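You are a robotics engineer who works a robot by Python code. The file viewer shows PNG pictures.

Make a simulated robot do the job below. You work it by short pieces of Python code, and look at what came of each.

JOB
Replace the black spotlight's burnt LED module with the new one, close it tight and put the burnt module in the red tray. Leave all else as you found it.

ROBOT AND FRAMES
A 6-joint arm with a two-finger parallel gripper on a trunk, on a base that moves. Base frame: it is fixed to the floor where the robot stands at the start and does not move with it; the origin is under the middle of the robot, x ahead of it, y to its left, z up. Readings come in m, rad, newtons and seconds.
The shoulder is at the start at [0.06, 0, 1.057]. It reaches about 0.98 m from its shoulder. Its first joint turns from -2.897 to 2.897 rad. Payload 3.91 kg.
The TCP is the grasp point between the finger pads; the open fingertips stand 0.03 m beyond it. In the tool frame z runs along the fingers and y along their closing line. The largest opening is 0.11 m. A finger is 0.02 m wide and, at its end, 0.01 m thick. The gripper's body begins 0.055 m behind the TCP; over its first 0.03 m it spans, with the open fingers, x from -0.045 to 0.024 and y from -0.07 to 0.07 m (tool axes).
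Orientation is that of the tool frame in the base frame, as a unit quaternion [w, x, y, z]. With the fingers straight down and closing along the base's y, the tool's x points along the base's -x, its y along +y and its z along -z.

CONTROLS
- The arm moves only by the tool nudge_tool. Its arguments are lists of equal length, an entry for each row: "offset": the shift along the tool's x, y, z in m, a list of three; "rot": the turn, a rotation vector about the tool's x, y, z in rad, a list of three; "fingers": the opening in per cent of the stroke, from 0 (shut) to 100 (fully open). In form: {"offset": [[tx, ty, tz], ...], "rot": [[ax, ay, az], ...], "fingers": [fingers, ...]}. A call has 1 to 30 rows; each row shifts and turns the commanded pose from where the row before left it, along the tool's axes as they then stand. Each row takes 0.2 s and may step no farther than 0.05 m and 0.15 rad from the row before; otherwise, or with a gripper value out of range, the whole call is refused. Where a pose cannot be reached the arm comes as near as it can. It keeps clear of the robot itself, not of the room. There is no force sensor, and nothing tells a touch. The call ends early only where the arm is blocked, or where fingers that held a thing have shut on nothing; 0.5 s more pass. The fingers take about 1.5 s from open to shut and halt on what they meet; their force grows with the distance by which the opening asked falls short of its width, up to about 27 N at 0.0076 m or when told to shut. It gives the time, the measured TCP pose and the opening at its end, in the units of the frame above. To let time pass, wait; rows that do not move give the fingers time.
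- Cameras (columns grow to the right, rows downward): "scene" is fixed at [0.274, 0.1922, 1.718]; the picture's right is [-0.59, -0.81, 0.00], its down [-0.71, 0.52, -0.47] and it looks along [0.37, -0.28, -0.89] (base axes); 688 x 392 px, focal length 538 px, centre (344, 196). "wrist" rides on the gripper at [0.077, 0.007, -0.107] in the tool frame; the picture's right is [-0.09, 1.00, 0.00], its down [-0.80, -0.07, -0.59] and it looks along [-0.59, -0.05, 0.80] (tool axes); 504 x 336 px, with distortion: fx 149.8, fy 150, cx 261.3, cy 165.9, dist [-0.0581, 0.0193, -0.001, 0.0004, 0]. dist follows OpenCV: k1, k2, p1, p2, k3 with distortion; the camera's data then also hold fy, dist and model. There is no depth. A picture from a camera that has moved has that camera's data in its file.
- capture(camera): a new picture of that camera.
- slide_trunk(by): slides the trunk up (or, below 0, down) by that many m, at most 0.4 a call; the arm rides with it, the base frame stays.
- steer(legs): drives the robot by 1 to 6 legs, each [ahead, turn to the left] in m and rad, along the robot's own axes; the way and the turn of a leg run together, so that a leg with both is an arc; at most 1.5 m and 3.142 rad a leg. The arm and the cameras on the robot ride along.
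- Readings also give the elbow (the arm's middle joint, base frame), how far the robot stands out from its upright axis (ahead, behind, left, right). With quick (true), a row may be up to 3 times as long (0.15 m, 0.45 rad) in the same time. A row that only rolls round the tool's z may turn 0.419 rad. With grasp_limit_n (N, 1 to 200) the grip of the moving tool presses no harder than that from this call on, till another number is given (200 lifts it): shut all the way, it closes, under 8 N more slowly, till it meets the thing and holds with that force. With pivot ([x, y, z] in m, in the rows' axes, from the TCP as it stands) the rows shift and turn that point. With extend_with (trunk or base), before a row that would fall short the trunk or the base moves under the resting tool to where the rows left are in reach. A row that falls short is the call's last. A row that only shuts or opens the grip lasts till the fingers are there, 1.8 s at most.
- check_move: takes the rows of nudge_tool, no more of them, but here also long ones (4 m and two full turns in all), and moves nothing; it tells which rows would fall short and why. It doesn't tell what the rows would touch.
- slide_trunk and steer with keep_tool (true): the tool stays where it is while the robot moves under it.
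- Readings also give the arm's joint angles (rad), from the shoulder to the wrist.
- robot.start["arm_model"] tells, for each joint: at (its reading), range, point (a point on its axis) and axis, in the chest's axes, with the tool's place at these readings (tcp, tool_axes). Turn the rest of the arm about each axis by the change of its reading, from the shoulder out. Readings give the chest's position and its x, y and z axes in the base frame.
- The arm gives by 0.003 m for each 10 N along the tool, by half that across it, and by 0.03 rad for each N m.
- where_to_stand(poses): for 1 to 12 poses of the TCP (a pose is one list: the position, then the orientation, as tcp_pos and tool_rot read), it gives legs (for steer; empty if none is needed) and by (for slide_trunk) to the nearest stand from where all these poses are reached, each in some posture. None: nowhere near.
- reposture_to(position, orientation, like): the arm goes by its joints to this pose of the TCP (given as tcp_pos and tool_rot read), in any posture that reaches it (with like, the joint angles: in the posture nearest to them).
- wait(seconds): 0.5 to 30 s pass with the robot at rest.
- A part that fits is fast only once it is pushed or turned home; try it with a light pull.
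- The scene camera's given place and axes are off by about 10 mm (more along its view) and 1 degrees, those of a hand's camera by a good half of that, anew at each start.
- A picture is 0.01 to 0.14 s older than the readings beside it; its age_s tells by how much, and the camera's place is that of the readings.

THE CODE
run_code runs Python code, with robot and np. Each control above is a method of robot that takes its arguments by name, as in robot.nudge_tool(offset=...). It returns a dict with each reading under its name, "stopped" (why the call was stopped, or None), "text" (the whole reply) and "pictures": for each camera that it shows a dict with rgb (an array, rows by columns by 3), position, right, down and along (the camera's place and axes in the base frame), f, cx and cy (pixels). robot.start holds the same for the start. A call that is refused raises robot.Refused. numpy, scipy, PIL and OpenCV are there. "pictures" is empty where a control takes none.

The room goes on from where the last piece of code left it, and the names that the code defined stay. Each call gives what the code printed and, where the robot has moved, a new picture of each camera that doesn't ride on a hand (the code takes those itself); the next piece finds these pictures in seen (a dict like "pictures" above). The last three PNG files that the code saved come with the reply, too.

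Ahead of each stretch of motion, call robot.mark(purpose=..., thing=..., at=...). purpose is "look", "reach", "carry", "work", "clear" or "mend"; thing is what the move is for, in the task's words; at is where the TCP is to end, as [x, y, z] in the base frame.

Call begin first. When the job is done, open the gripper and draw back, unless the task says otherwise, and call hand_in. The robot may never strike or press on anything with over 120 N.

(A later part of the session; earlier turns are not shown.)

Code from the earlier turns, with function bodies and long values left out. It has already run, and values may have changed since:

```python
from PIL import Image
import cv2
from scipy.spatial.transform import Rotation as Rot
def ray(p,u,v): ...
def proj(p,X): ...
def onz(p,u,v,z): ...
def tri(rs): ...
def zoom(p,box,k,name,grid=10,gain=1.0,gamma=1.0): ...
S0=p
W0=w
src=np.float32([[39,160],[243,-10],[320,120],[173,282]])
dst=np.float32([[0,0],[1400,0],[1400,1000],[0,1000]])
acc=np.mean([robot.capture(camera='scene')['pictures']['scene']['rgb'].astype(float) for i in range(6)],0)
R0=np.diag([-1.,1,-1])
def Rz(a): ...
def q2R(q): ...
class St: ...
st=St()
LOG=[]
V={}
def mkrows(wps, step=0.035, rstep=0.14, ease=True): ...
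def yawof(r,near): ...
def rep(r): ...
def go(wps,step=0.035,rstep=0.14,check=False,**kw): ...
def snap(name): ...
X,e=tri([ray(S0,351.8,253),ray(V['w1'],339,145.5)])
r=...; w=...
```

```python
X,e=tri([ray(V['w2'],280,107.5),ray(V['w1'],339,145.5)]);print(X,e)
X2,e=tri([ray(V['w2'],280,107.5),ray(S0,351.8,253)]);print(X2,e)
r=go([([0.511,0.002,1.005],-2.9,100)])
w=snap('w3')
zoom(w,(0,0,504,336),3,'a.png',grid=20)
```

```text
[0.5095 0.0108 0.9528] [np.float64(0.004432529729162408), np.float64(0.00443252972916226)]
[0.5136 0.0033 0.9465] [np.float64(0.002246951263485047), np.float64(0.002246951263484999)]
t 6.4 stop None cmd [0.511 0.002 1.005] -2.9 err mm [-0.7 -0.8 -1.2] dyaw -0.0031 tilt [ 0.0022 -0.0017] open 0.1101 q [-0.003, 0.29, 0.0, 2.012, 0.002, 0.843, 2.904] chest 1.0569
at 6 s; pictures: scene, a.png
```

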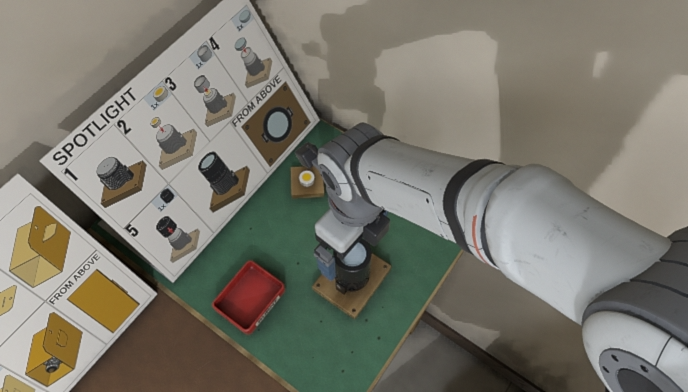

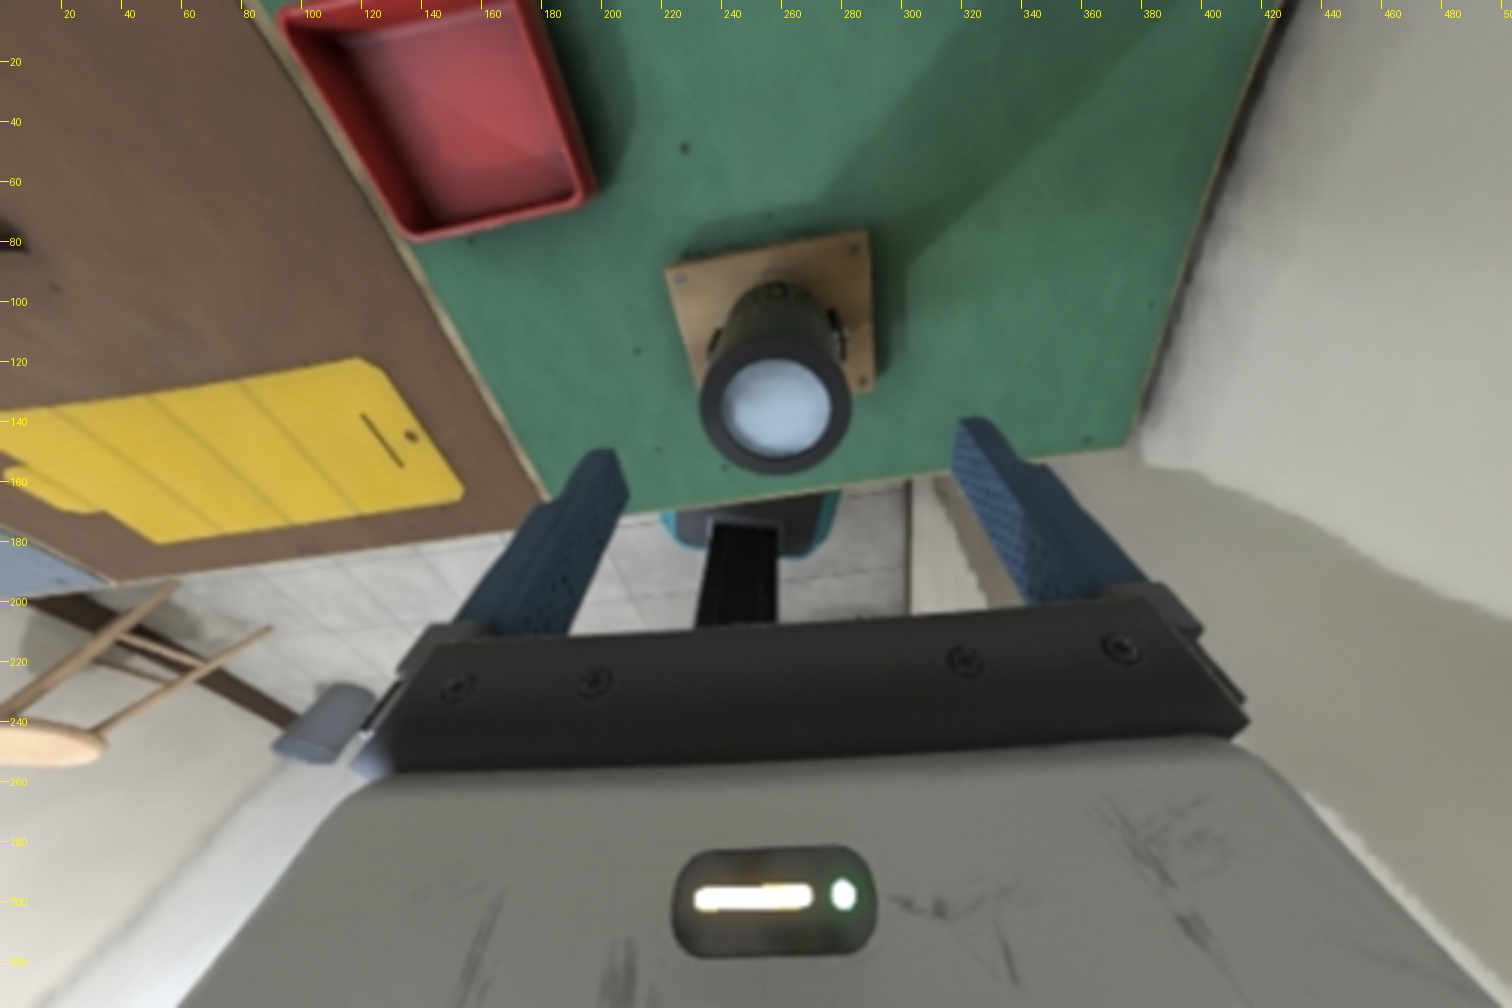

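```python
from scipy.optimize import least_squares
from scipy.ndimage import map_coordinates, gaussian_filter
AM=robot.start['arm_model']
def fk(r):
    q=r['joint angles'];p=np.array(AM['tcp']);R=np.array(AM['tool_axes']).T
    for i in range(6,-1,-1):
        ax=np.array(AM['axis'][i]);
        if np.linalg.norm(ax)<.5: continue
        Q=Rot.from_rotvec(ax/np.linalg.norm(ax)*(q[i]-AM['at'][i])).as_matrix();c=np.array(AM['point'][i])
        p=c+Q@(p-c);R=Q@R
    C=np.array(r['chest axes']).T
    return np.array(r['chest position'])+C@p,C@R
for n in V:
    r=V[n]['read'];pf,Rf=fk(r);Rr=q2R(r['tool_rot']);w=V[n]
    Rc=np.array([w['right'],w['down'],w['along']]).T
    print(n,'fk-cmd',(pf-w['cmd'][0])*1000,'read-cmd',(np.array(r['tcp_pos'])-w['cmd'][0])*1000,'rot',Rot.from_matrix(Rr@Rf.T).as_rotvec(),'cam in tool',Rr.T@(w['position']-r['tcp_pos']),Rot.from_matrix(Rr.T@Rc).as_rotvec())
def blob(p,u,v,rad=4,sign=-1,ch=None):
    g=p['rgb'].astype(float); g=g.mean(2) if ch is None else g@np.array(ch)
    iu,iv=int(round(u)),int(round(v))
    yy,xx=np.mgrid[max(iv-rad,0):min(iv+rad+1,g.shape[0]),max(iu-rad,0):min(iu+rad+1,g.shape[1])];z=g[yy,xx]
    m=(xx-u)**2+(yy-v)**2<=(rad+.3)**2
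    xx,yy,z=xx[m],yy[m],z[m]
    f=lambda a:a[3]+a[5]*(xx-u)+a[6]*(yy-v)+a[2]*np.exp(-((xx-a[0])**2+(yy-a[1])**2)/(2*a[4]**2))-z
    s=least_squares(f,[u,v,sign*25,np.median(z),1.2,0,0],loss='soft_l1',f_scale=3)
    return s.x[:2],s.x[2],s.x[4]
OBS0={'A':dict(S=(365.8,319.7),w0=(360.5,153),w1=(314.7,85.3),w2=(233.3,77)),
'B':dict(S=(378.5,337.7),w0=(365,140.5),w1=(310.7,65.2),w2=(213.7,77),w3=(241.5,155)),
'C':dict(S=(320.5,321),w0=(377.5,164),w1=(350.5,93),w2=(256.3,31.7),w3=(212,116.5)),
'D':dict(S=(351.7,351.7),w0=(383,142),w1=(338.5,56.5),w2=(212.7,42.5),w3=(218.7,149.3)),
'E':dict(S=(342.4,370.6),w0=(396.7,136),w1=(355.3,37.5),w2=(199,17.7)),
'F':dict(S=(297.5,262.8),w2=(321.7,51.7),w3=(227.8,48.7)),
'G':dict(S=(250.3,228),w2=(395.5,24.7)),
'H':dict(S=(469.8,224.7),w1=(212.7,146),w3=(362,146.2)),
'I':dict(S=(431.6,191.6),w3=(383.5,100.8)),
'J':dict(S=(327,258.3),w2=(304,82),w3=(256,71.3)),
'K':dict(S=(382.2,306.8),w1=(297.5,94.5),w2=(236.3,98)),
's1':dict(S=(353.3,309.8),w0=(365.3,163),w1=(325.7,96),w2=(244.3,71)),
's2':dict(S=(317.6,284.6),w1=(343.3,123.7),w2=(288,53.7)),
's3':dict(S=(384.6,266),w1=(286.3,128),w3=(287.2,126.5)),
's4':dict(w1=(305.5,150),w3=(284.2,82.5)),
'led':dict(S=(306.4,176.7),w1=(316.3,194.5),w2=(376.8,117.5))}
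S0=dict(S0);S0['rgb']=acc.astype(np.uint8)
OBS=[]
for k,d in OBS0.items():
    for n,uv in d.items():
        pic=S0 if n=='S' else V[n]
        c,a,s_=blob(pic,*uv,rad=3) if k!='led' else blob(pic,*uv,rad=5 if n!='w2' else 7,sign=1,ch=[.5,.5,-1])
        dd=np.linalg.norm(c-uv)
        if dd>0.6: print(k,n,uv,c,a,s_)
        OBS.append((k,n,c if dd<1 else np.array(uv,float)))
```

```text
w0 fk-cmd [-0.9216 -0.4858  0.7292] read-cmd [ 0.7 -0.4 -0.1] rot [0.0003 0.0005 0.0001] cam in tool [ 0.0777  0.008  -0.1069] [-0.4796 -0.5263  1.5968]
w1 fk-cmd [-1.6971  0.2337 -0.7448] read-cmd [-0.3  0.3  0.4] rot [0.0012 0.0015 0.    ] cam in tool [ 0.0778  0.0074 -0.1048] [-0.4833 -0.5292  1.5969]
w2 fk-cmd [-0.8318 -0.4152  0.5635] read-cmd [-0.2  0.2  1.1] rot [0.0006 0.0029 0.0023] cam in tool [ 0.077   0.0071 -0.1053] [-0.4835 -0.5265  1.5986]
w3 fk-cmd [-0.6947 -0.5339  0.5433] read-cmd [-0.7 -0.8 -1.2] rot [ 0.0002 -0.0013 -0.0006] cam in tool [ 0.0786  0.0062 -0.1087] [-0.4827 -0.5261  1.5975]
A w0 (360.5, 153) [384.8405 163.7186] 1397.5988460151602 -8.371243838439351
B w3 (241.5, 155) [245.2648 148.6453] -156.5821932654025 -2.654393854386051
D w0 (383, 142) [367.1465 122.8997] 815.0917942201673 -8.47333390346305
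H w3 (362, 146.2) [360.0833 151.9598] -13.336485112891811 -0.07765220324396224
J S (327, 258.3) [330.0797 260.8583] -21.801303924846593 0.01189262712193814
J w2 (304, 82) [299.2312  96.9214] -5.991928077590327 0.06521222216741358
J w3 (256, 71.3) [255.5196  74.8257] -22.098177172265533 0.09409193201323292
s1 w0 (365.3, 163) [366.231  168.4967] -131.02904495711203 -4.366269050247179
s4 w1 (305.5, 150) [307.4083 123.94  ] 34.867058499089254 -0.033984529795887834
led S (306.4, 176.7) [270.0806 177.8751] 78752.6344503505 77.98782851689391
led w1 (316.3, 194.5) [316.1705 195.1577] 106.68589226104017 1.7220986354378902
at 6 s; pictures: none, as the robot has not moved
```

```python
for n in V:
    r=V[n]['read'];pf,Rf=fk(r);w=V[n]
    Rc=np.array([w['right'],w['down'],w['along']]).T
    print(n,'cam in fk tool',Rf.T@(w['position']-pf),Rot.from_matrix(Rf.T@Rc).as_rotvec(),' in cmd',Rf.T@(w['position']-w['cmd'][0]))
def blob(p,u,v,rad=3,sign=-1,ch=None):
    g=p['rgb'].astype(float); g=g.mean(2) if ch is None else g@np.array(ch)
    iu,iv=int(round(u)),int(round(v))
    yy,xx=np.mgrid[max(iv-rad,0):min(iv+rad+1,g.shape[0]),max(iu-rad,0):min(iu+rad+1,g.shape[1])];z=g[yy,xx]
    m=(xx-u)**2+(yy-v)**2<=(rad+.3)**2
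    xx,yy,z=xx[m],yy[m],z[m]
    f=lambda a:a[3]+a[5]*(xx-u)+a[6]*(yy-v)+sign*a[2]*np.exp(-((xx-u-a[0])**2+(yy-v-a[1])**2)/(2*a[4]**2))-z
    s=least_squares(f,[0,0,25,np.median(z),1.2,0,0],bounds=([-2,-2,0,-300,.7,-30,-30],[2,2,300,300,rad*.7,30,30]),x_scale=[1,1,20,20,1,3,3])
    return s.x[:2]+[u,v],s.x[2],s.x[4]
OBS=[]
for k,d in OBS0.items():
    for n,uv in d.items():
        pic=S0 if n=='S' else V[n]
        c,a,s_=blob(pic,*uv,rad=3) if k!='led' else blob(pic,*uv,rad=7,sign=1,ch=[.5,.5,-1])
        dd=np.linalg.norm(c-uv)
        if dd>0.6: print(k,n,uv,c,a,s_)
        OBS.append((k,n,c if dd<1 else np.array(uv,float)))
def orth(w): return Rot.from_matrix(np.array([w['right'],w['down'],w['along']]).T).as_matrix()
def adj(w,d,e=None):
    Rc=orth(w);o=dict(w)
    pos=np.array(w['position'])+Rc@d[:3];R=Rc@Rot.from_rotvec(d[3:6]).as_matrix()
    if e is not None: pos=pos+e[:3];R=Rot.from_rotvec(e[3:]).as_matrix()@R
    o['position']=pos;o['right'],o['down'],o['along']=R.T
    return o
class Cal: pass
cal=Cal()
def bundle(sp=0.0005,sr=0.001,verbose=True):
    names=sorted({k for k,n,c in OBS});views=sorted({n for k,n,c in OBS if n!='S'})
    X0=[tri([ray(S0 if n=='S' else V[n],*c) for k2,n,c in OBS if k2==k])[0] for k in names]
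    nv=len(views)
    idx={n:(np.array([names.index(k) for k,m,c in OBS if m==n]),np.array([c for k,m,c in OBS if m==n])) for n in views+['S']}
    tb=[i for i,k in enumerate(names) if len(k)==1];sc=[i for i,k in enumerate(names) if k in('s1','s2','s3','s4')]
    def f(x,sep=False):
        dw,ds=x[:6],x[6:12];E=x[14:14+6*nv].reshape(-1,6);X=x[14+6*nv:].reshape(-1,3)
        res={}
        for n in idx:
            c=adj(S0,ds) if n=='S' else adj(V[n],dw,E[views.index(n)])
            res[n]=(proj(c,X[idx[n][0]])-idx[n][1])
        if sep: return res
        return np.concatenate([v.ravel()/0.2 for v in res.values()]+[dw[:3]/.006,dw[3:]/.012,ds[:3]/.015,ds[3:]/.02,(E[:,:3]/sp).ravel(),(E[:,3:]/sr).ravel(),(X[tb,2]-x[12])/.0002,(X[sc,2]-x[13])/.0002])
    s=least_squares(f,np.concatenate([np.zeros(12),[.83,.848],np.zeros(6*nv),np.ravel(X0)]),loss='soft_l1',f_scale=2,x_scale=.001)
    x=s.x;sd=np.sqrt(np.diag(np.linalg.inv(s.jac.T@s.jac)))
    cal.dw,cal.ds,cal.zt=x[:6],x[6:12],x[12];cal.E=dict(zip(views,x[14:14+6*nv].reshape(-1,6)));cal.X=dict(zip(names,x[14+6*nv:].reshape(-1,3)))
    print('cost',s.cost,'dw',cal.dw,'+-',sd[:6]);print('ds',cal.ds,'z',x[12:14],sd[12:14])
    if verbose:
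        for n,v in f(x,True).items(): print(n,'rms',np.sqrt((v**2).mean()).round(2),'max',np.abs(v).max().round(2),cal.E.get(n))
    print('screw centre',np.mean([cal.X[k] for k in('s1','s2','s3','s4')],0),'led',cal.X['led'])
def cam(n): return adj(S0,cal.ds) if n=='S' else adj(V[n],cal.dw,cal.E.get(n))
def scam(n): return adj(V[n]['scene'],cal.ds)
bundle();print(cal.X)
```

```text
w0 cam in fk tool [ 0.076   0.008  -0.1061] [-0.4795 -0.5257  1.5969]  in cmd [ 0.0769  0.0076 -0.1068]
w1 cam in fk tool [ 0.0763  0.0079 -0.1061] [-0.4823 -0.5273  1.5974]  in cmd [ 0.078   0.0075 -0.1053]
w2 cam in fk tool [ 0.0775  0.0079 -0.1059] [-0.4812 -0.5273  1.5955]  in cmd [ 0.0771  0.007  -0.1065]
w3 cam in fk tool [ 0.0784  0.0065 -0.107 ] [-0.4816 -0.5253  1.5983]  in cmd [ 0.0776  0.0068 -0.1076]
B w3 (241.5, 155) [240.015 157.   ] 46.10187833436558 2.038229308046316
J w2 (304, 82) [303.9298  82.6662] 12.017056825044122 1.3225134058469896
s1 w0 (365.3, 163) [365.7761 165.    ] 36.0131983077924 1.6812014998914424
s4 w1 (305.5, 150) [306.2348 149.9894] 14.64307921732384 1.3492127680489663
led w1 (316.3, 194.5) [316.2436 195.3856] 107.98346261795615 1.6720547667942316
cost 14.071101709963614 dw [-0.0009 -0.0012  0.001   0.0055  0.0033  0.0064] +- [0.0009 0.0035 0.0046 0.0031 0.0025 0.0034]
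ds [-0.0001  0.0004 -0.0103 -0.0022 -0.0042  0.0056] z [0.8253 0.844 ] [0.0061 0.0061]
w0 rms 0.08 max 0.15 [ 0.0001  0.      0.0002  0.0002 -0.0004 -0.0001]
w1 rms 0.12 max 0.36 [-0.0002 -0.     -0.0001  0.      0.0006 -0.0005]
w2 rms 0.08 max 0.2 [ 0.     -0.      0.0003 -0.0002 -0.0003  0.0007]
w3 rms 0.13 max 0.31 [ 0.      0.     -0.0004  0.0002  0.     -0.0001]
S rms 0.06 max 0.21 None
screw centre [0.5127 0.0065 0.844 ] led [ 0.7162 -0.0399  0.8512]
{'A': array([0.4407, 0.0302, 0.8253]), 'B': array([0.4048, 0.0316, 0.8253]), 'C': array([0.4846, 0.0927, 0.8253]), 'D': array([0.4129, 0.081 , 0.8253]), 'E': array([0.3978, 0.111 , 0.8253]), 'F': array([0.5936, 0.0657, 0.8253]), 'G': array([0.7014, 0.0972, 0.8253]), 'H': array([ 0.4664, -0.2298,  0.8253]), 'I': array([ 0.5607, -0.219 ,  0.8253]), 'J': array([0.5698, 0.0191, 0.8253]), 'K': array([ 0.4419, -0.0059,  0.8253]), 'led': array([ 0.7162, -0.0399,  0.8512]), 's1': array([0.4629, 0.0401, 0.8439]), 's2': array([0.5338, 0.0627, 0.844 ]), 's3': array([ 0.4918, -0.0498,  0.844 ]), 's4': array([ 0.5625, -0.0271,  0.844 ])}
at 6 s; pictures: none, as the robot has not moved
```

```python
from PIL import ImageDraw
Rs=[];Ps=[]
for n in V:
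    r=V[n]['read'];pf,Rf=fk(r);w=V[n];Rr=q2R(r['tool_rot'])
    Rs+= [Rf.T@orth(w),Rr.T@orth(w)];Ps+=[Rf.T@(w['position']-pf),Rr.T@(w['position']-r['tcp_pos'])]
Rct=Rot.from_matrix(Rs).mean().as_matrix();pct=np.mean(Ps,0);print(pct,Rct.T)
pct=np.array([0.0773,0.0073,-0.1066])
def toolcam(w=None):
    o=dict(w if w is not None else V['w0']);o['position']=pct;o['right'],o['down'],o['along']=Rct.T
    return adj(o,cal.dw)
def overlay(c,box,k,name,curves=(),pts=(),**kw):
    im=zoom(c,box,k,None,**kw);d=ImageDraw.Draw(im)
    cols=[(255,0,0),(0,255,255),(255,0,255),(0,255,0),(255,160,0),(255,255,255)]
    for i,C in enumerate(curves):
        uv=(proj(c,C)-box[:2]+.5)*k
        for a in uv: d.ellipse([a[0]-1,a[1]-1,a[0]+1,a[1]+1],fill=cols[i%6])
    for P in pts:
        a=(proj(c,P)[0]-box[:2]+.5)*k;d.line([a[0]-5,a[1],a[0]+5,a[1]],fill=(255,0,0));d.line([a[0],a[1]-5,a[0],a[1]+5],fill=(255,0,0))
    if name: im.save(name)
    return im
def line(a,b,n=20): return np.linspace(a,b,n)
def circ(c,r,n=60):
    t=np.linspace(0,2*np.pi,n,endpoint=False);return np.array(c)+r*np.stack([np.cos(t),np.sin(t),0*t],1)
def fing(op):
    cs=[]
    for s in(-1,1):
        y=s*op/2
        cs.append(np.vstack([line([.01,y,-.03],[.01,y,.03],13),line([.01,y,.03],[-.01,y,.03],9),line([-.01,y,.03],[-.01,y,-.03],13),line([.01,y,.03],[.01,y+s*.01,.03],5)]))
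    return cs
tc=toolcam(V['w3'])
overlay(tc,(140,130,230,220),11,'a.png',fing(.11),gamma=.7)
overlay(tc,(300,120,390,210),11,'b.png',fing(.11),gamma=.7)
def edges(c,C,cen,sign=0,w=2.5,ch=None,th=4):
    g=c['rgb'].astype(float); g=g.mean(2) if ch is None else g@np.array(ch)
    uv=proj(c,C);T=np.roll(uv,-1,0)-np.roll(uv,1,0);N=np.stack([T[:,1],-T[:,0]],1);N/=np.linalg.norm(N,axis=1)[:,None]
    N*=np.sign(((uv-proj(c,cen))*N).sum(1))[:,None]
    s=np.arange(-w,w+.01,.1);out=[]
    for a,n in zip(uv,N):
        P=a+s[:,None]*n;v=map_coordinates(g,[P[:,1],P[:,0]],order=3,mode='nearest');d=gaussian_filter(np.gradient(v,.1),3)
        d=np.abs(d) if sign==0 else sign*d;i=d.argmax()
        out.append(P[i] if (0<i<len(s)-1 and d[i]>th) else [np.nan,np.nan])
    return np.array(out)
def rays(c,uv): return np.array([ray(c,*a)[1] for a in uv])
def fitcirc(cams,c0,r0,sign=0,fixz=False,fixr=False,masks=None,ch=None,th=4,ws=(3,1.5)):
    x=np.array([*c0,r0],float)
    for w in ws:
        D=[]
        for j,c in enumerate(cams):
            C=circ(x[:3],x[3],48);e=edges(c,C,x[:3],sign,w,ch,th);m=~np.isnan(e[:,0])
            if masks is not None: m&=masks(c,C,x[:3])
            if m.sum(): D.append((np.array(c['position']),rays(c,e[m]),c['f']))
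        def f(y):
            o=[]
            for p0,d,ff in D:
                t=(y[2]-p0[2])/d[:,2];P=p0+d*t[:,None]
                o.append((np.linalg.norm(P[:,:2]-y[:2],axis=1)-y[3])/t*ff)
            return np.concatenate(o+[[fixz*(y[2]-c0[2])*1e6,fixr*(y[3]-r0)*1e6]])
        s=least_squares(f,x,loss='soft_l1',f_scale=.2,x_scale=.001);x=s.x
    return x,round(float(np.median(np.abs(s.fun))),2),len(s.fun)
print(tri([ray(cam('w2'),280,107.5),ray(cam('w3'),258.3,135),ray(cam('S'),351.8,253)]))
print(fitcirc([cam('w2'),cam('w3'),cam('S')],[.5127,.0065,.945],.0215,-1))
print(fitcirc([cam('w2'),cam('w3')],[.5127,.0065,.945],.0215,-1))
def far(c,C,cen):
    d=cen[:2]-c['position'][:2];return (C[:,:2]-cen[:2])@d/np.linalg.norm(d)>-0.004
print(fitcirc([cam('w2'),cam('w3'),cam('S')],[.5127,.0065,.945],.03,1,masks=far,ch=[-1,1,0],th=2))
print(fitcirc([cam('w2'),cam('w3'),cam('S')],[.5127,.0065,.945],.03,1,masks=far,th=2))
```

```text
[ 0.0774  0.0074 -0.1064] [[-0.0884  0.9961  0.0002]
 [-0.8008 -0.071  -0.5947]
 [-0.5923 -0.0528  0.804 ]]
(array([0.5136, 0.0065, 0.9457]), [np.float64(0.000547787614940372), np.float64(0.00021951331209735044), np.float64(0.00035818698054610593)])
(array([0.5128, 0.0063, 0.9481, 0.021 ]), 0.19, 146)
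(array([0.5129, 0.0063, 0.9484, 0.0209]), 0.14, 98)
(array([0.5125, 0.0065, 0.949 , 0.0297]), 0.23, 76)
(array([0.5128, 0.0066, 0.9491, 0.0296]), 0.1, 79)
at 6 s; pictures: a.png, b.png
```

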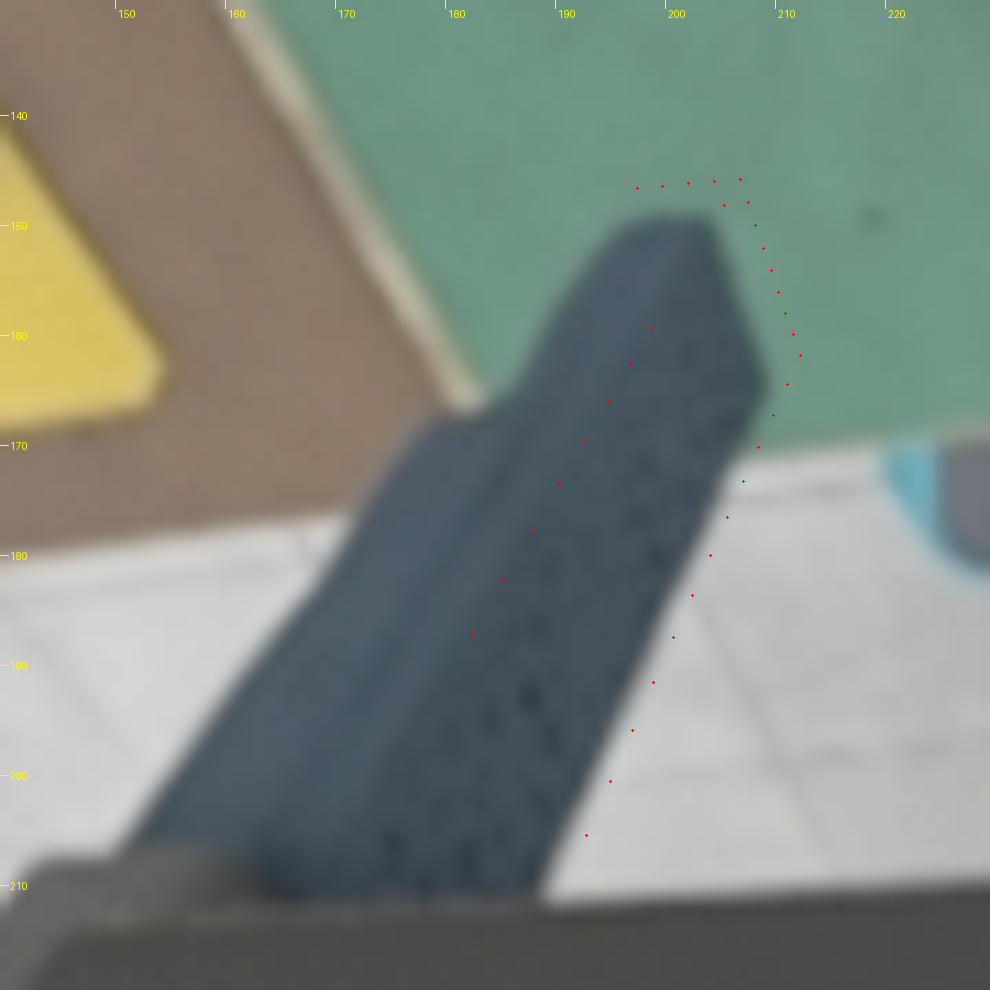

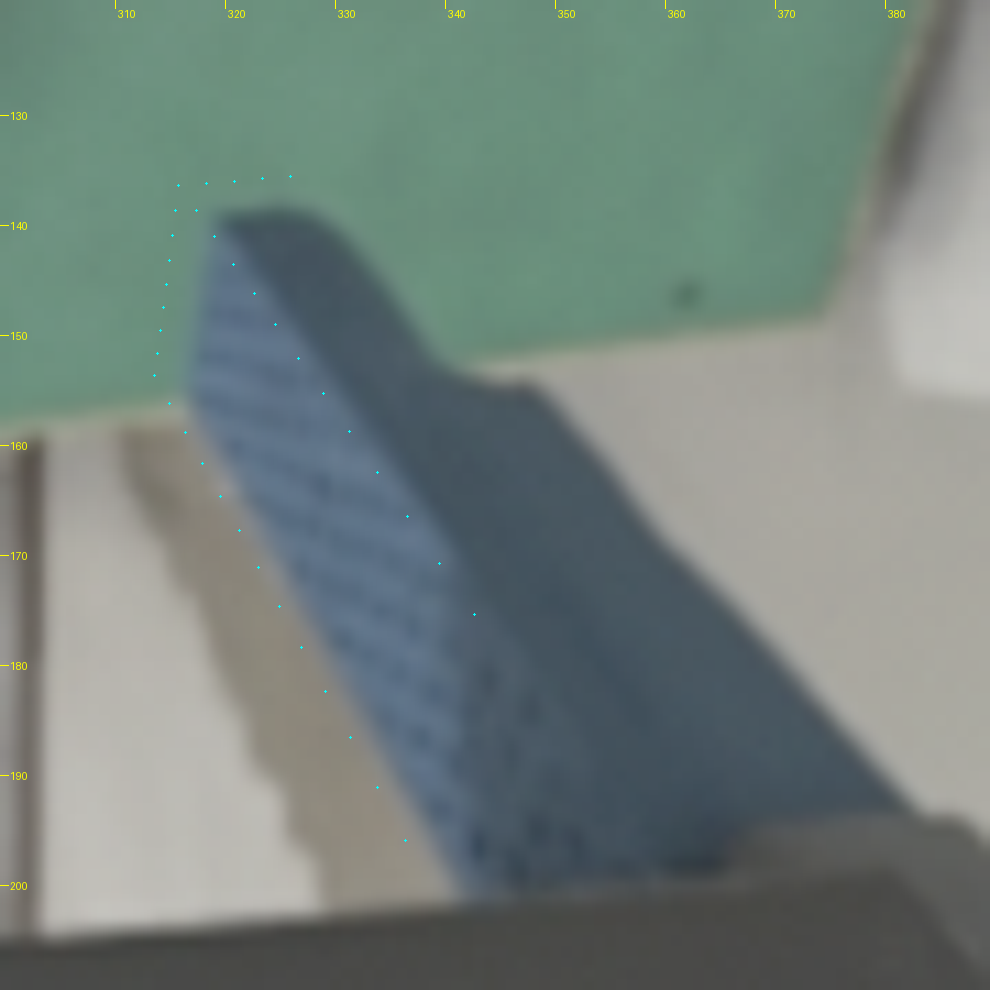

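```python
FOBS=[((1,-.05505),(203.9,149.2)),((-1,-.05505),(209.6,165.0)),((1,.05505),(318.8,139.0)),((-1,.05505),(316.3,156.0))]
T0=dict(V['w0']);T0['position']=pct;T0['right'],T0['down'],T0['along']=Rct.T
def bundle(sp=0.0005,sr=0.001,verbose=True):
    names=sorted({k for k,n,c in OBS});views=sorted({n for k,n,c in OBS if n!='S'})
    X0=[cal.X[k] if k in cal.X else tri([ray(cam(n),*c) for k2,n,c in OBS if k2==k])[0] for k in names]
    nv=len(views)
    idx={n:(np.array([names.index(k) for k,m,c in OBS if m==n]),np.array([c for k,m,c in OBS if m==n])) for n in views+['S']}
    tb=[i for i,k in enumerate(names) if len(k)==1];sc=[i for i,k in enumerate(names) if k in('s1','s2','s3','s4')]
    def f(x,sep=False):
        dw,ds=x[:6],x[6:12];E=x[15:15+6*nv].reshape(-1,6);X=x[15+6*nv:].reshape(-1,3)
        res={}
        for n in idx:
            c=adj(S0,ds) if n=='S' else adj(V[n],dw,E[views.index(n)])
            res[n]=(proj(c,X[idx[n][0]])-idx[n][1])
        res['fing']=(proj(adj(T0,dw),np.array([[a[0]*x[14],a[1],.03] for a,b in FOBS]))-np.array([b for a,b in FOBS]))*.7
        if sep: return res
        return np.concatenate([v.ravel()/0.2 for v in res.values()]+[dw[:3]/.006,dw[3:]/.012,ds[:3]/.015,ds[3:]/.02,(E[:,:3]/sp).ravel(),(E[:,3:]/sr).ravel(),(X[tb,2]-x[12])/.0002,(X[sc,2]-x[13])/.0002])
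    s=least_squares(f,np.concatenate([cal.dw,cal.ds,[cal.zt,cal.zt+.018,.009],np.zeros(6*nv),np.ravel(X0)]),loss='soft_l1',f_scale=2,x_scale=.001,max_nfev=30)
    x=s.x;sd=np.sqrt(np.diag(np.linalg.inv(s.jac.T@s.jac)))
    cal.dw,cal.ds,cal.zt=x[:6],x[6:12],x[12];cal.E=dict(zip(views,x[15:15+6*nv].reshape(-1,6)));cal.X=dict(zip(names,x[15+6*nv:].reshape(-1,3)))
    print('cost',s.cost,'dw',cal.dw,'+-',sd[:6]);print('ds',cal.ds,'z',x[12:15],sd[12:15])
    if verbose:
        for n,v in f(x,True).items(): print(n,len(v),'rms',np.sqrt((v**2).mean()).round(2),'max',np.abs(v).max().round(2),cal.E.get(n))
    print('screw centre',np.mean([cal.X[k] for k in('s1','s2','s3','s4')],0),'led',cal.X['led'])
bundle()
print(fitcirc([cam('w2'),cam('w3')],[.5127,.0065,.942],.021,-1))
xo,_,_=o=fitcirc([cam('w2'),cam('w3'),cam('S')],[.5127,.0065,.942],.03,1,masks=far,th=2);print(o)
cs=[circ(xo[:3]-[0,0,d],xo[3],40) for d in(0,.05,.105)]
overlay(cam('w1'),(275,85,365,175),11,'a.png',cs,gamma=.5)
overlay(cam('w3'),(215,75,305,165),11,'b.png',cs,gamma=.5)
overlay(cam('S'),(310,225,400,315),11,'c.png',cs,gamma=.5)
```

```text
cost 17.38286725575675 dw [-0.0009 -0.0046  0.0087  0.0082  0.0033  0.0085] +- [0.0003 0.0005 0.0004 0.0028 0.0017 0.002 ]
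ds [ 0.0009  0.0031  0.0014 -0.0031 -0.0042  0.0075] z [0.8189 0.8374 0.0095] [0.0013 0.0013 0.0002]
w0 6 rms 0.08 max 0.15 [ 0.0002  0.0002  0.0003  0.0006 -0.0006  0.0001]
w1 12 rms 0.11 max 0.31 [-0.0004 -0.0001 -0.0002 -0.0002  0.0009 -0.0004]
w2 12 rms 0.08 max 0.19 [-0.0001  0.0001  0.0002 -0.0001  0.0001  0.0006]
w3 9 rms 0.14 max 0.3 [ 0.0004 -0.0002 -0.0003  0.0001 -0.0002 -0.0001]
S 15 rms 0.07 max 0.24 None
fing 4 rms 0.07 max 0.12 None
screw centre [0.5126 0.0057 0.8374] led [ 0.715  -0.0409  0.844 ]
(array([0.5127, 0.0057, 0.9421, 0.0207]), 0.17, 98)
(array([0.5126, 0.0059, 0.9423, 0.0295]), 0.1, 80)
at 6 s; pictures: a.png, b.png, c.png
```

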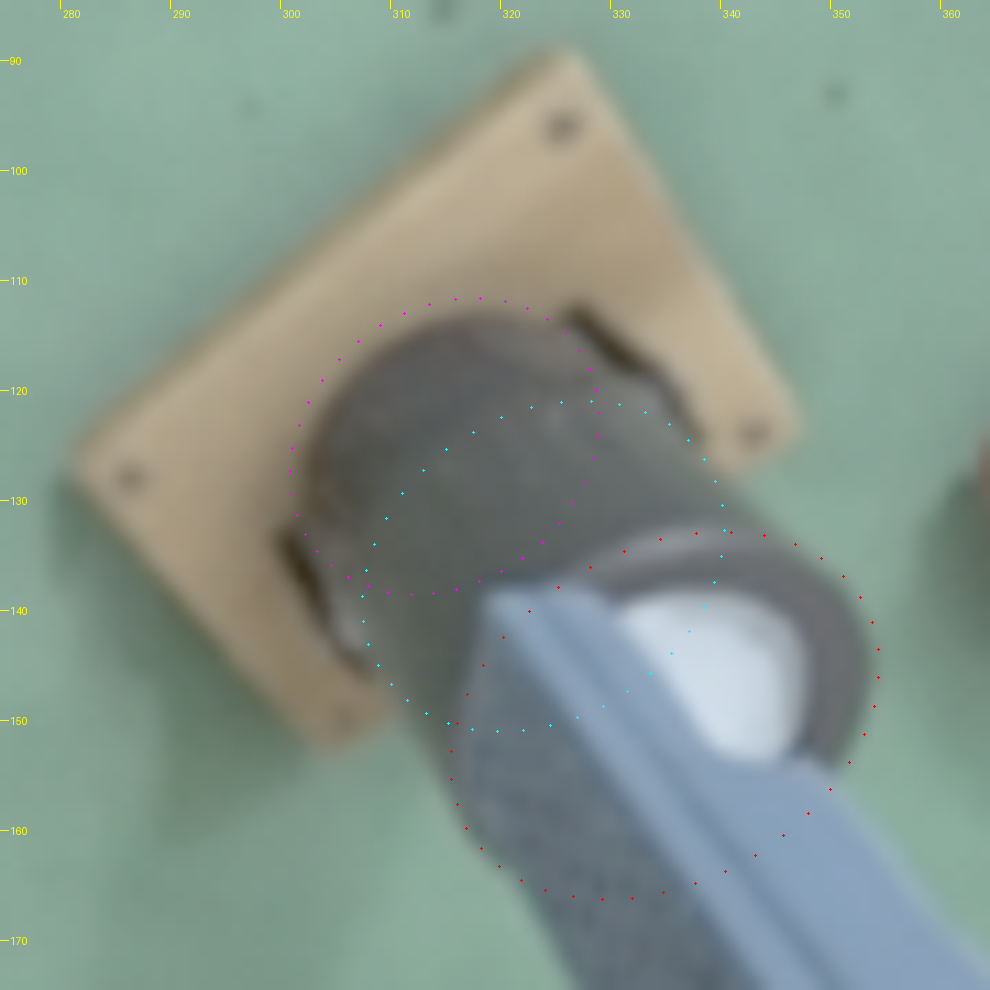

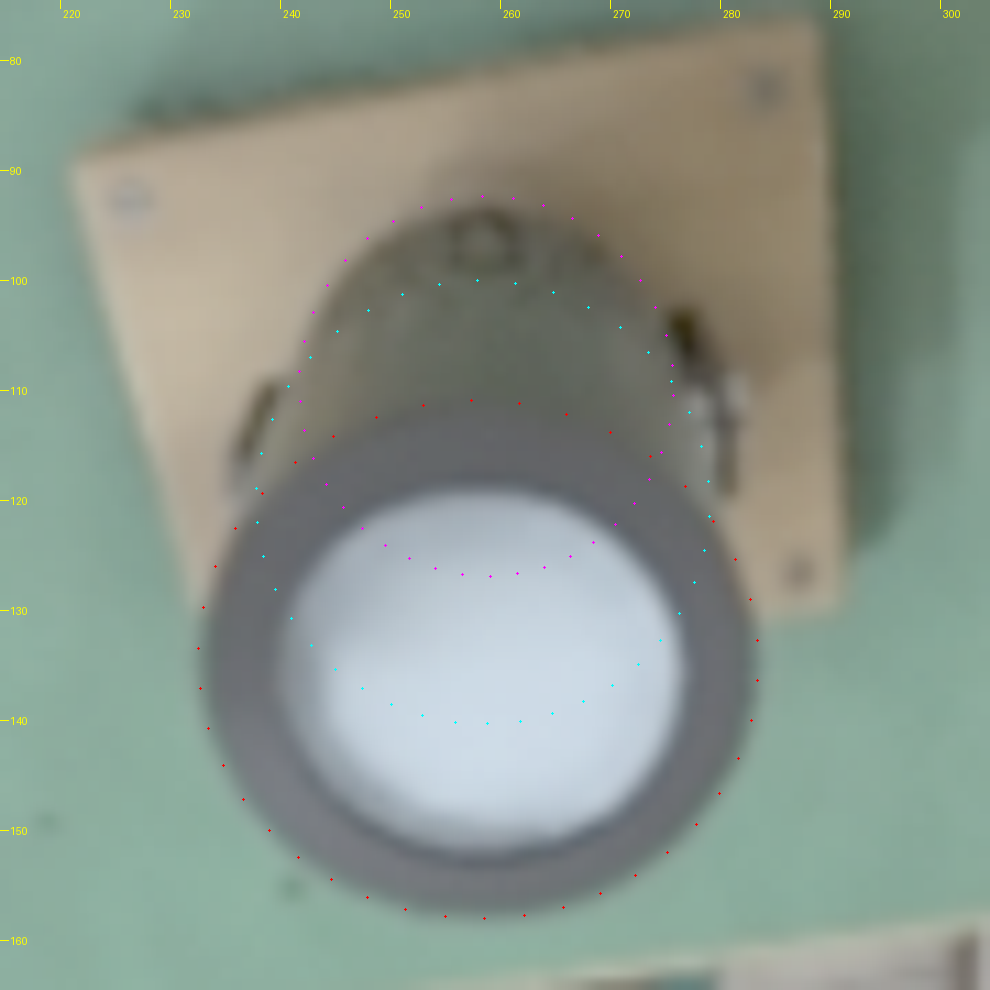

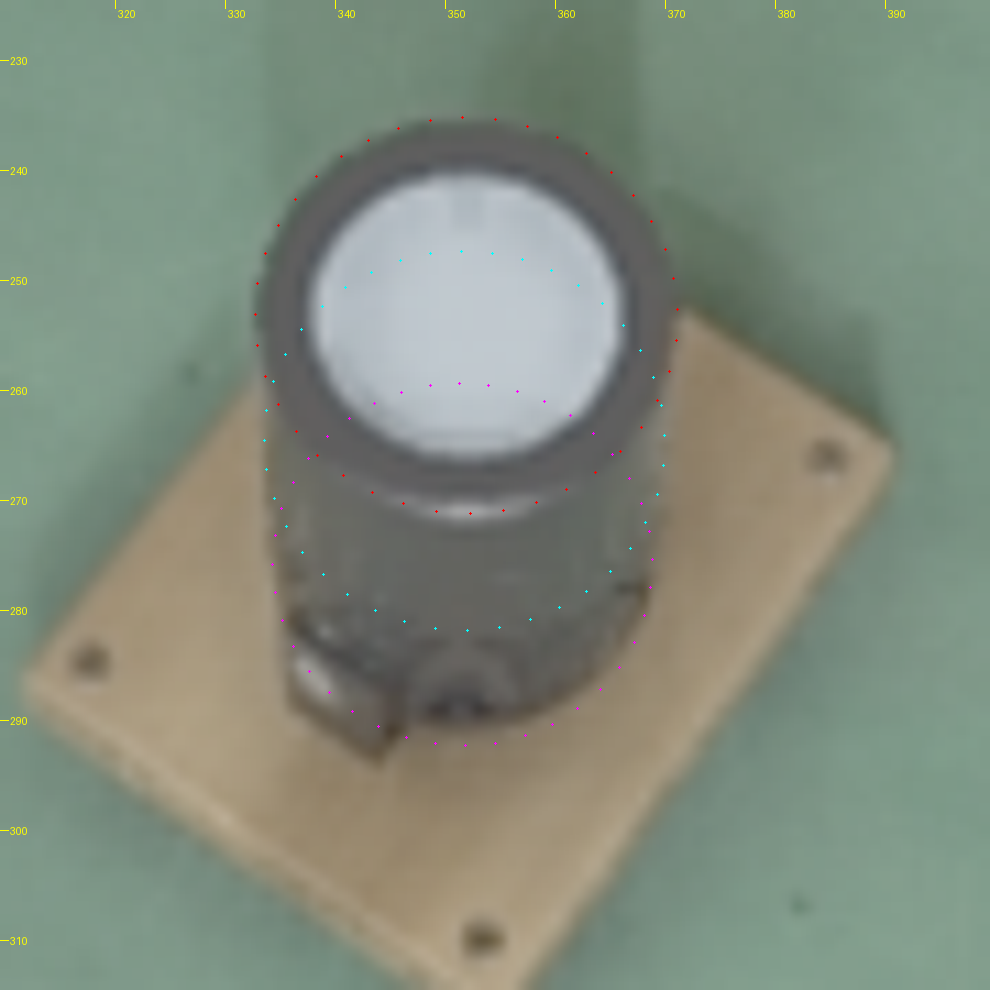

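```python
AX=np.array([0.5126,0.0058])
def A(z,d=(0,0)): return np.array([AX[0]+d[0],AX[1]+d[1],z])
def toolpose(n):
    c=cam(n);t=toolcam();R=orth(c)@orth(t).T
    return c['position']-R@t['position'],R
for n in V: print(n,(toolpose(n)[0]-V[n]['cmd'][0])*1000)
robot.mark(purpose='reach',thing="spotlight's cap",at=list(A(.936)))
go([(A(.975),-2.9,80),(A(.936),-2.9,68)],step=.02)
snap('w4')
go([(None,None,0)])
snap('w5')
overlay(cam('w4'),(160,60,360,220),5,'a.png',[circ(A(.9423),.0295)],pts=list(cal.X.values()),gamma=.7)
overlay(cam('w5'),(160,60,360,220),5,'b.png',[circ(A(.9423),.0295)],pts=list(cal.X.values()),gamma=.7)
for n in('w4','w5'):
    print(toolpose(n)[0],fitcirc([toolcam(V[n])],[0,0,-.006],.0207,-1,fixr=True))
```

```text
w0 [0.3446 0.5193 0.4613]
w1 [-0.9432  0.2935 -1.4541]
w2 [-0.385  -0.1932  0.1024]
w3 [0.6946 0.2861 0.5205]
t 7.6 stop None cmd [0.5126 0.0058 0.936 ] -2.9 err mm [-1.8  0.   1.5] dyaw -0.003 tilt [ 0.0042 -0.0015] open 0.0747 q [-0.012, 0.408, 0.0, 2.068, 0.002, 0.67, 2.911] chest 1.0569
t 8.7 stop None cmd [0.5126 0.0058 0.936 ] -2.9 err mm [-1.5  0.   1.7] dyaw -0.0011 tilt [0.0017 0.0022] open 0.0593 q [-0.014, 0.407, 0.0, 2.07, -0.002, 0.667, 2.918] chest 1.0569
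[0.5105 0.0062 0.9358] (array([-0.0019,  0.    , -0.003 ,  0.0207]), 0.37, 48)
[0.5107 0.0073 0.9368] (array([-0.0019,  0.0002, -0.0025,  0.0207]), 0.39, 48)
at 9 s; pictures: scene, a.png, b.png
```

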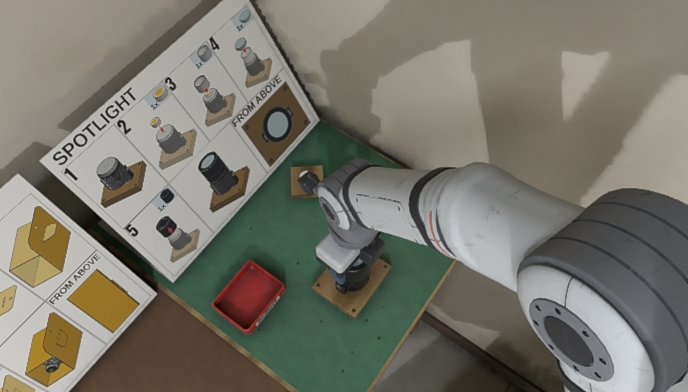

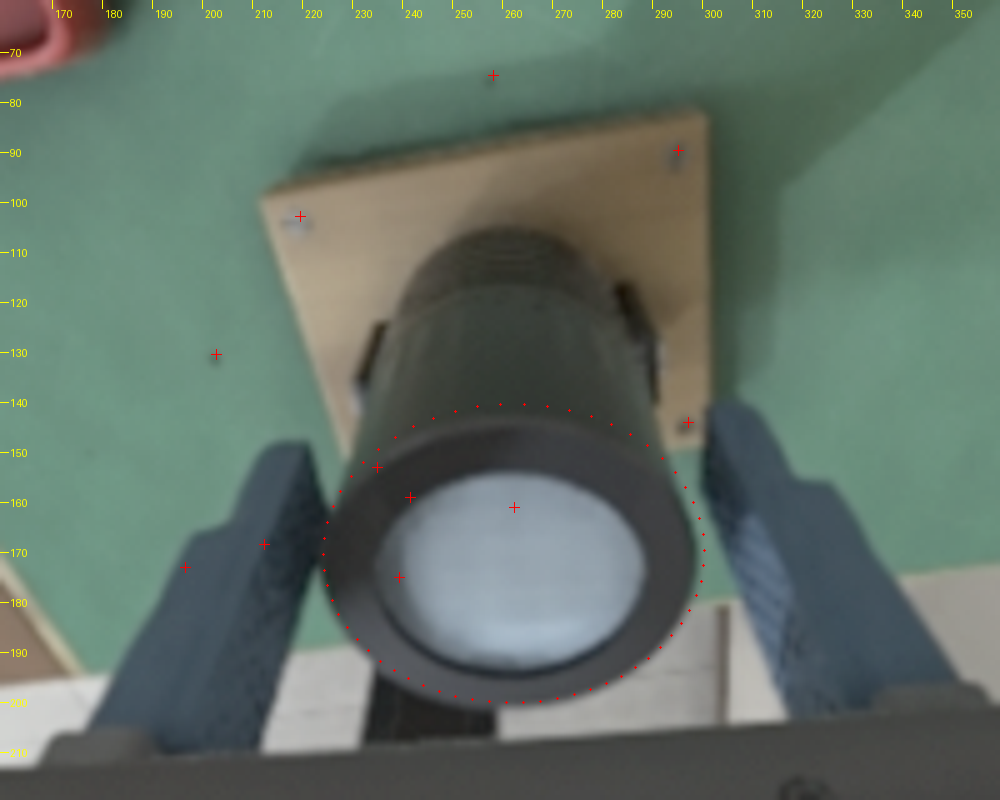

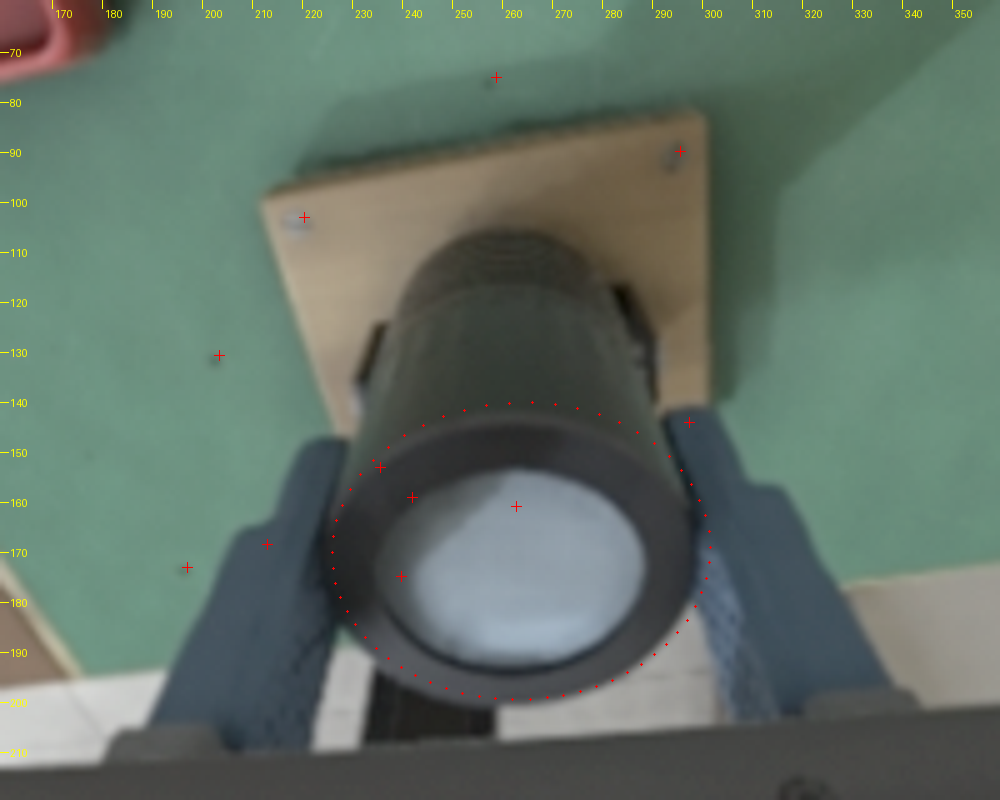

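```python
def prior(n):
    w=V[n];r=w['read'];Rr=q2R(r['tool_rot']);Rc=orth(w)@Rct.T;pc=w['position']-Rc@pct;pf,Rf=fk(r)
    R=Rot.from_matrix([Rr,Rc,Rf]).mean().as_matrix()
    pr=(np.array(r['tcp_pos'])+pc+pf+[.0008,.0003,-.0003])/3
    return .5*pr+.5*w['cmd'][0],R
PR={}
def tpose(n,e=None):
    if n not in PR: PR[n]=prior(n)
    p,R=PR[n]
    if e is None: e=cal.E.get(n,np.zeros(6))
    return p+e[:3],Rot.from_rotvec(e[3:]).as_matrix()@R
def wcam(n,t,e=None):
    p,R=tpose(n,e);o=dict(V[n]);o['position']=p+R@t['position']
    for k in('right','down','along'):o[k]=R@t[k]
    return o
def cam(n): return adj(S0,cal.ds) if n=='S' else wcam(n,adj(T0,cal.dw))
def autoobs(n,skip=()):
    global OBS
    OBS=[o for o in OBS if o[1]!=n];c=cam(n);got=[]
    for k,X in cal.X.items():
        if k=='led' or k in skip: continue
        if (X-c['position'])@c['along']<0.3*np.linalg.norm(X-c['position']): continue
        u,v=proj(c,X)[0]
        if not(5<u<499 and 5<v<198): continue
        b,a,s_=blob(c,u,v,3);b,a,s_=blob(c,*b,4)
        ring=np.array([c['rgb'][int(round(b[1]+4*np.sin(t))),int(round(b[0]+4*np.cos(t)))] for t in np.arange(8)*np.pi/4]).astype(float)
        ok=((ring[:,1]-ring[:,0]>15)&(ring[:,1]>ring[:,2])).all() if len(k)==1 else (ring[:,0]-ring[:,2]>18).all()
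        if ok and a>7 and np.linalg.norm(b-[u,v])<2.5: OBS.append((k,n,b));got.append(k)
    print(n,got)
def bundle(sp=0.0005,sr=0.0018,verbose=True):
    names=sorted({k for k,n,c in OBS});views=sorted({n for k,n,c in OBS if n!='S'})
    X0=[cal.X[k] if k in cal.X else tri([ray(cam(n),*c) for k2,n,c in OBS if k2==k])[0] for k in names]
    nv=len(views)
    idx={n:(np.array([names.index(k) for k,m,c in OBS if m==n]),np.array([c for k,m,c in OBS if m==n])) for n in views+['S']}
    tb=[i for i,k in enumerate(names) if len(k)==1];sc=[i for i,k in enumerate(names) if k in('s1','s2','s3','s4')]
    def f(x,sep=False):
        dw,ds=x[:6],x[6:12];E=x[15:15+6*nv].reshape(-1,6);X=x[15+6*nv:].reshape(-1,3)
        res={};t=adj(T0,dw)
        for n in idx:
            c=adj(S0,ds) if n=='S' else wcam(n,t,E[views.index(n)])
            res[n]=(proj(c,X[idx[n][0]])-idx[n][1])
        res['fing']=(proj(t,np.array([[a[0]*x[14],a[1],.03] for a,b in FOBS]))-np.array([b for a,b in FOBS]))*.7
        if sep: return res
        return np.concatenate([v.ravel()/0.2 for v in res.values()]+[dw[:3]/.006,dw[3:]/.012,ds[:3]/.015,ds[3:]/.02,(E[:,:3]/sp).ravel(),(E[:,3:]/sr).ravel(),(X[tb,2]-x[12])/.0002,(X[sc,2]-x[13])/.0002])
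    s=least_squares(f,np.concatenate([cal.dw,cal.ds,[cal.zt,cal.zt+.018,.009],np.ravel([cal.E.get(n,np.zeros(6)) for n in views]),np.ravel(X0)]),loss='soft_l1',f_scale=2,x_scale=.001,max_nfev=15)
    x=s.x;sd=np.sqrt(np.diag(np.linalg.inv(s.jac.T@s.jac)))
    cal.dw,cal.ds,cal.zt=x[:6],x[6:12],x[12];cal.E.update(dict(zip(views,x[15:15+6*nv].reshape(-1,6))));cal.X=dict(zip(names,x[15+6*nv:].reshape(-1,3)))
    print('cost',s.cost,'dw',cal.dw,'+-',sd[:6]);print('ds',cal.ds,'z',x[12:15],sd[12:15])
    if verbose:
        for n,v in f(x,True).items(): print(n,len(v),'rms',np.sqrt((v**2).mean()).round(2),'max',np.abs(v).max().round(2),cal.E.get(n),((tpose(n)[0]-V[n]['cmd'][0])*1000).round(1) if n in V else '')
    print('screw centre',np.mean([cal.X[k] for k in('s1','s2','s3','s4')],0),'led',cal.X['led'])
cal.E={}
autoobs('w4');autoobs('w5')
bundle()
print(fitcirc([cam('w2'),cam('w3'),cam('w4')],[.5127,.0065,.941],.021,-1))
o=fitcirc([cam('w2'),cam('w3'),cam('w4'),cam('S')],[.5127,.0065,.941],.03,1,masks=far,th=2);print(o)
overlay(cam('w4'),(200,90,330,220),8,'a.png',[circ(o[0][:3],o[0][3]),circ(A(.885),.0295)],pts=list(cal.X.values()),gamma=.6)
```

```text
w4 ['C', 'F', 'H', 'I', 'J', 's4']
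w5 ['C', 'E', 'F', 'I', 'J', 's4']
cost 22.01194734368633 dw [-0.0009 -0.0047  0.0087  0.0076  0.0034  0.0078] +- [0.0003 0.0004 0.0004 0.0025 0.0018 0.002 ]
ds [ 0.0017  0.0021  0.0025 -0.0043 -0.0051  0.0066] z [0.8198 0.8383 0.0095] [0.001  0.001  0.0002]
w0 6 rms 0.08 max 0.13 [ 0.0001  0.0003  0.0003  0.0017 -0.0009  0.0004] [0.2 0.2 0.3]
w1 12 rms 0.11 max 0.3 [-0.0002  0.0001 -0.0006 -0.0003  0.0019 -0.0004] [-0.5  0.3 -0.9]
w2 12 rms 0.08 max 0.19 [-0.0002 -0.0001  0.0002 -0.0004  0.0004  0.0016] [-0.3 -0.1  0.5]
w3 9 rms 0.14 max 0.32 [ 0.0005  0.0002  0.0006  0.0002 -0.0002  0.0001] [0.5 0.1 0.5]
w4 6 rms 0.09 max 0.23 [-0.     -0.0003 -0.0004  0.0005  0.0005  0.0001] [-0.9 -0.2 -0.2]
w5 6 rms 0.09 max 0.24 [-0.0001 -0.0002 -0.0001 -0.0002 -0.0002 -0.0008] [-0.9  0.1  0.4]
S 15 rms 0.07 max 0.22 None 
fing 4 rms 0.08 max 0.14 None 
screw centre [0.5124 0.0058 0.8383] led [ 0.7147 -0.0405  0.8445]
(array([0.5124, 0.0055, 0.9415, 0.0206]), 0.18, 137)
(array([0.5125, 0.0058, 0.9428, 0.0293]), 0.1, 100)
at 9 s; pictures: a.png
```

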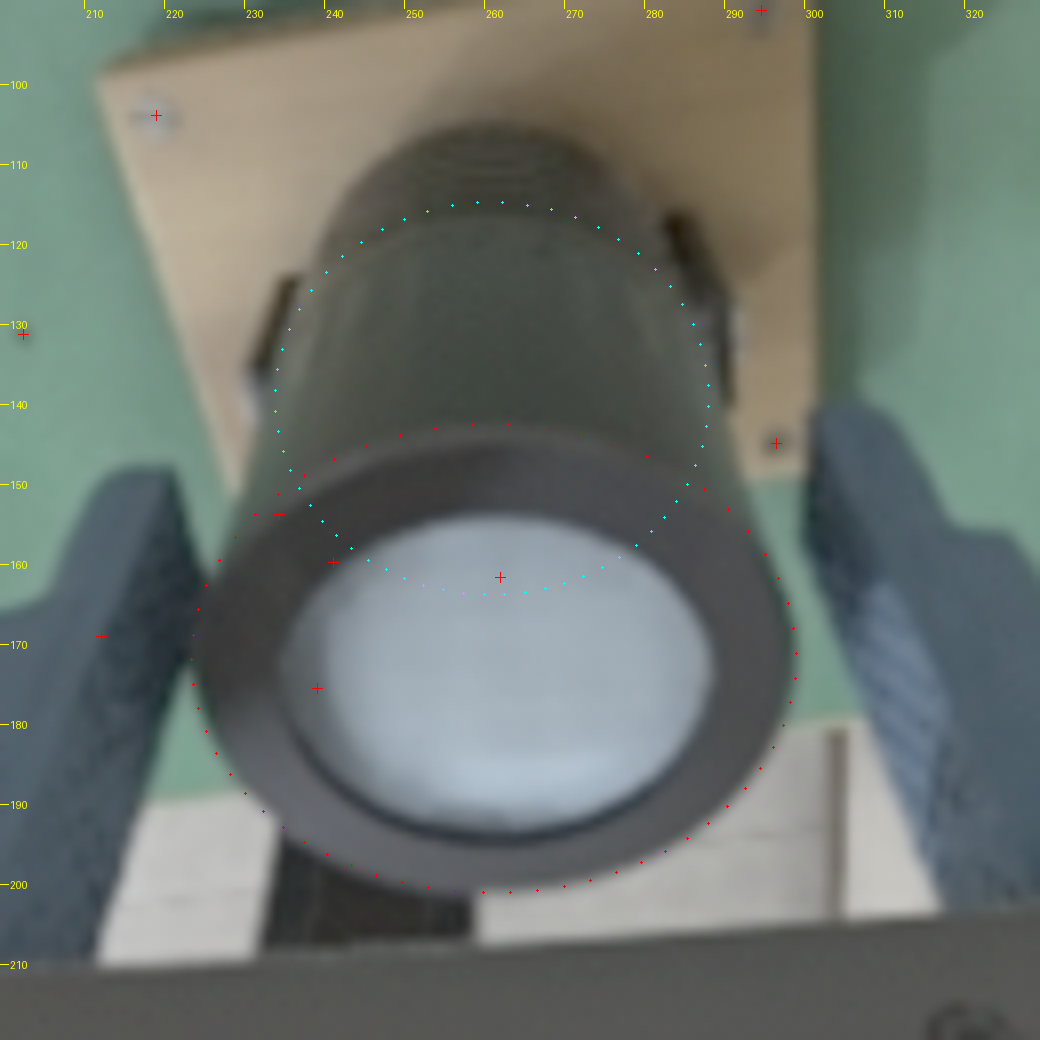

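```python
robot.mark(purpose='work',thing="spotlight's cap (unscrew)",at=list(A(.939)))
go([(A(.9368),-1.4,0)],rstep=.2)
snap('w6');autoobs('w6')
overlay(cam('w6'),(160,60,360,220),5,'a.png',[circ(A(.9428),.0293)],pts=list(cal.X.values()),gamma=.7)
for n in('w5','w6'):
    print(tpose(n)[0],fitcirc([toolcam(V[n])],[0,0,-.004],.0205,-1,fixr=True))
```

```text
t 10.7 stop None cmd [0.5126 0.0058 0.9368] -1.4 err mm [-1.  -1.6 -0.5] dyaw 0.0034 tilt [-0.0015  0.0013] open 0.0593 q [-0.012, 0.408, 0.0, 2.066, -0.003, 0.665, 1.412] chest 1.0569
w6 ['A', 'B', 'C', 'D', 'E', 'F', 'J', 'K', 's1', 's2']
[0.5117 0.0059 0.9364] (array([-0.0011,  0.0003, -0.0034,  0.0205]), 0.39, 48)
[0.5126 0.0053 0.9367] (array([-0.0006,  0.0001, -0.004 ,  0.0205]), 0.4, 50)
at 11 s; pictures: scene, a.png
```

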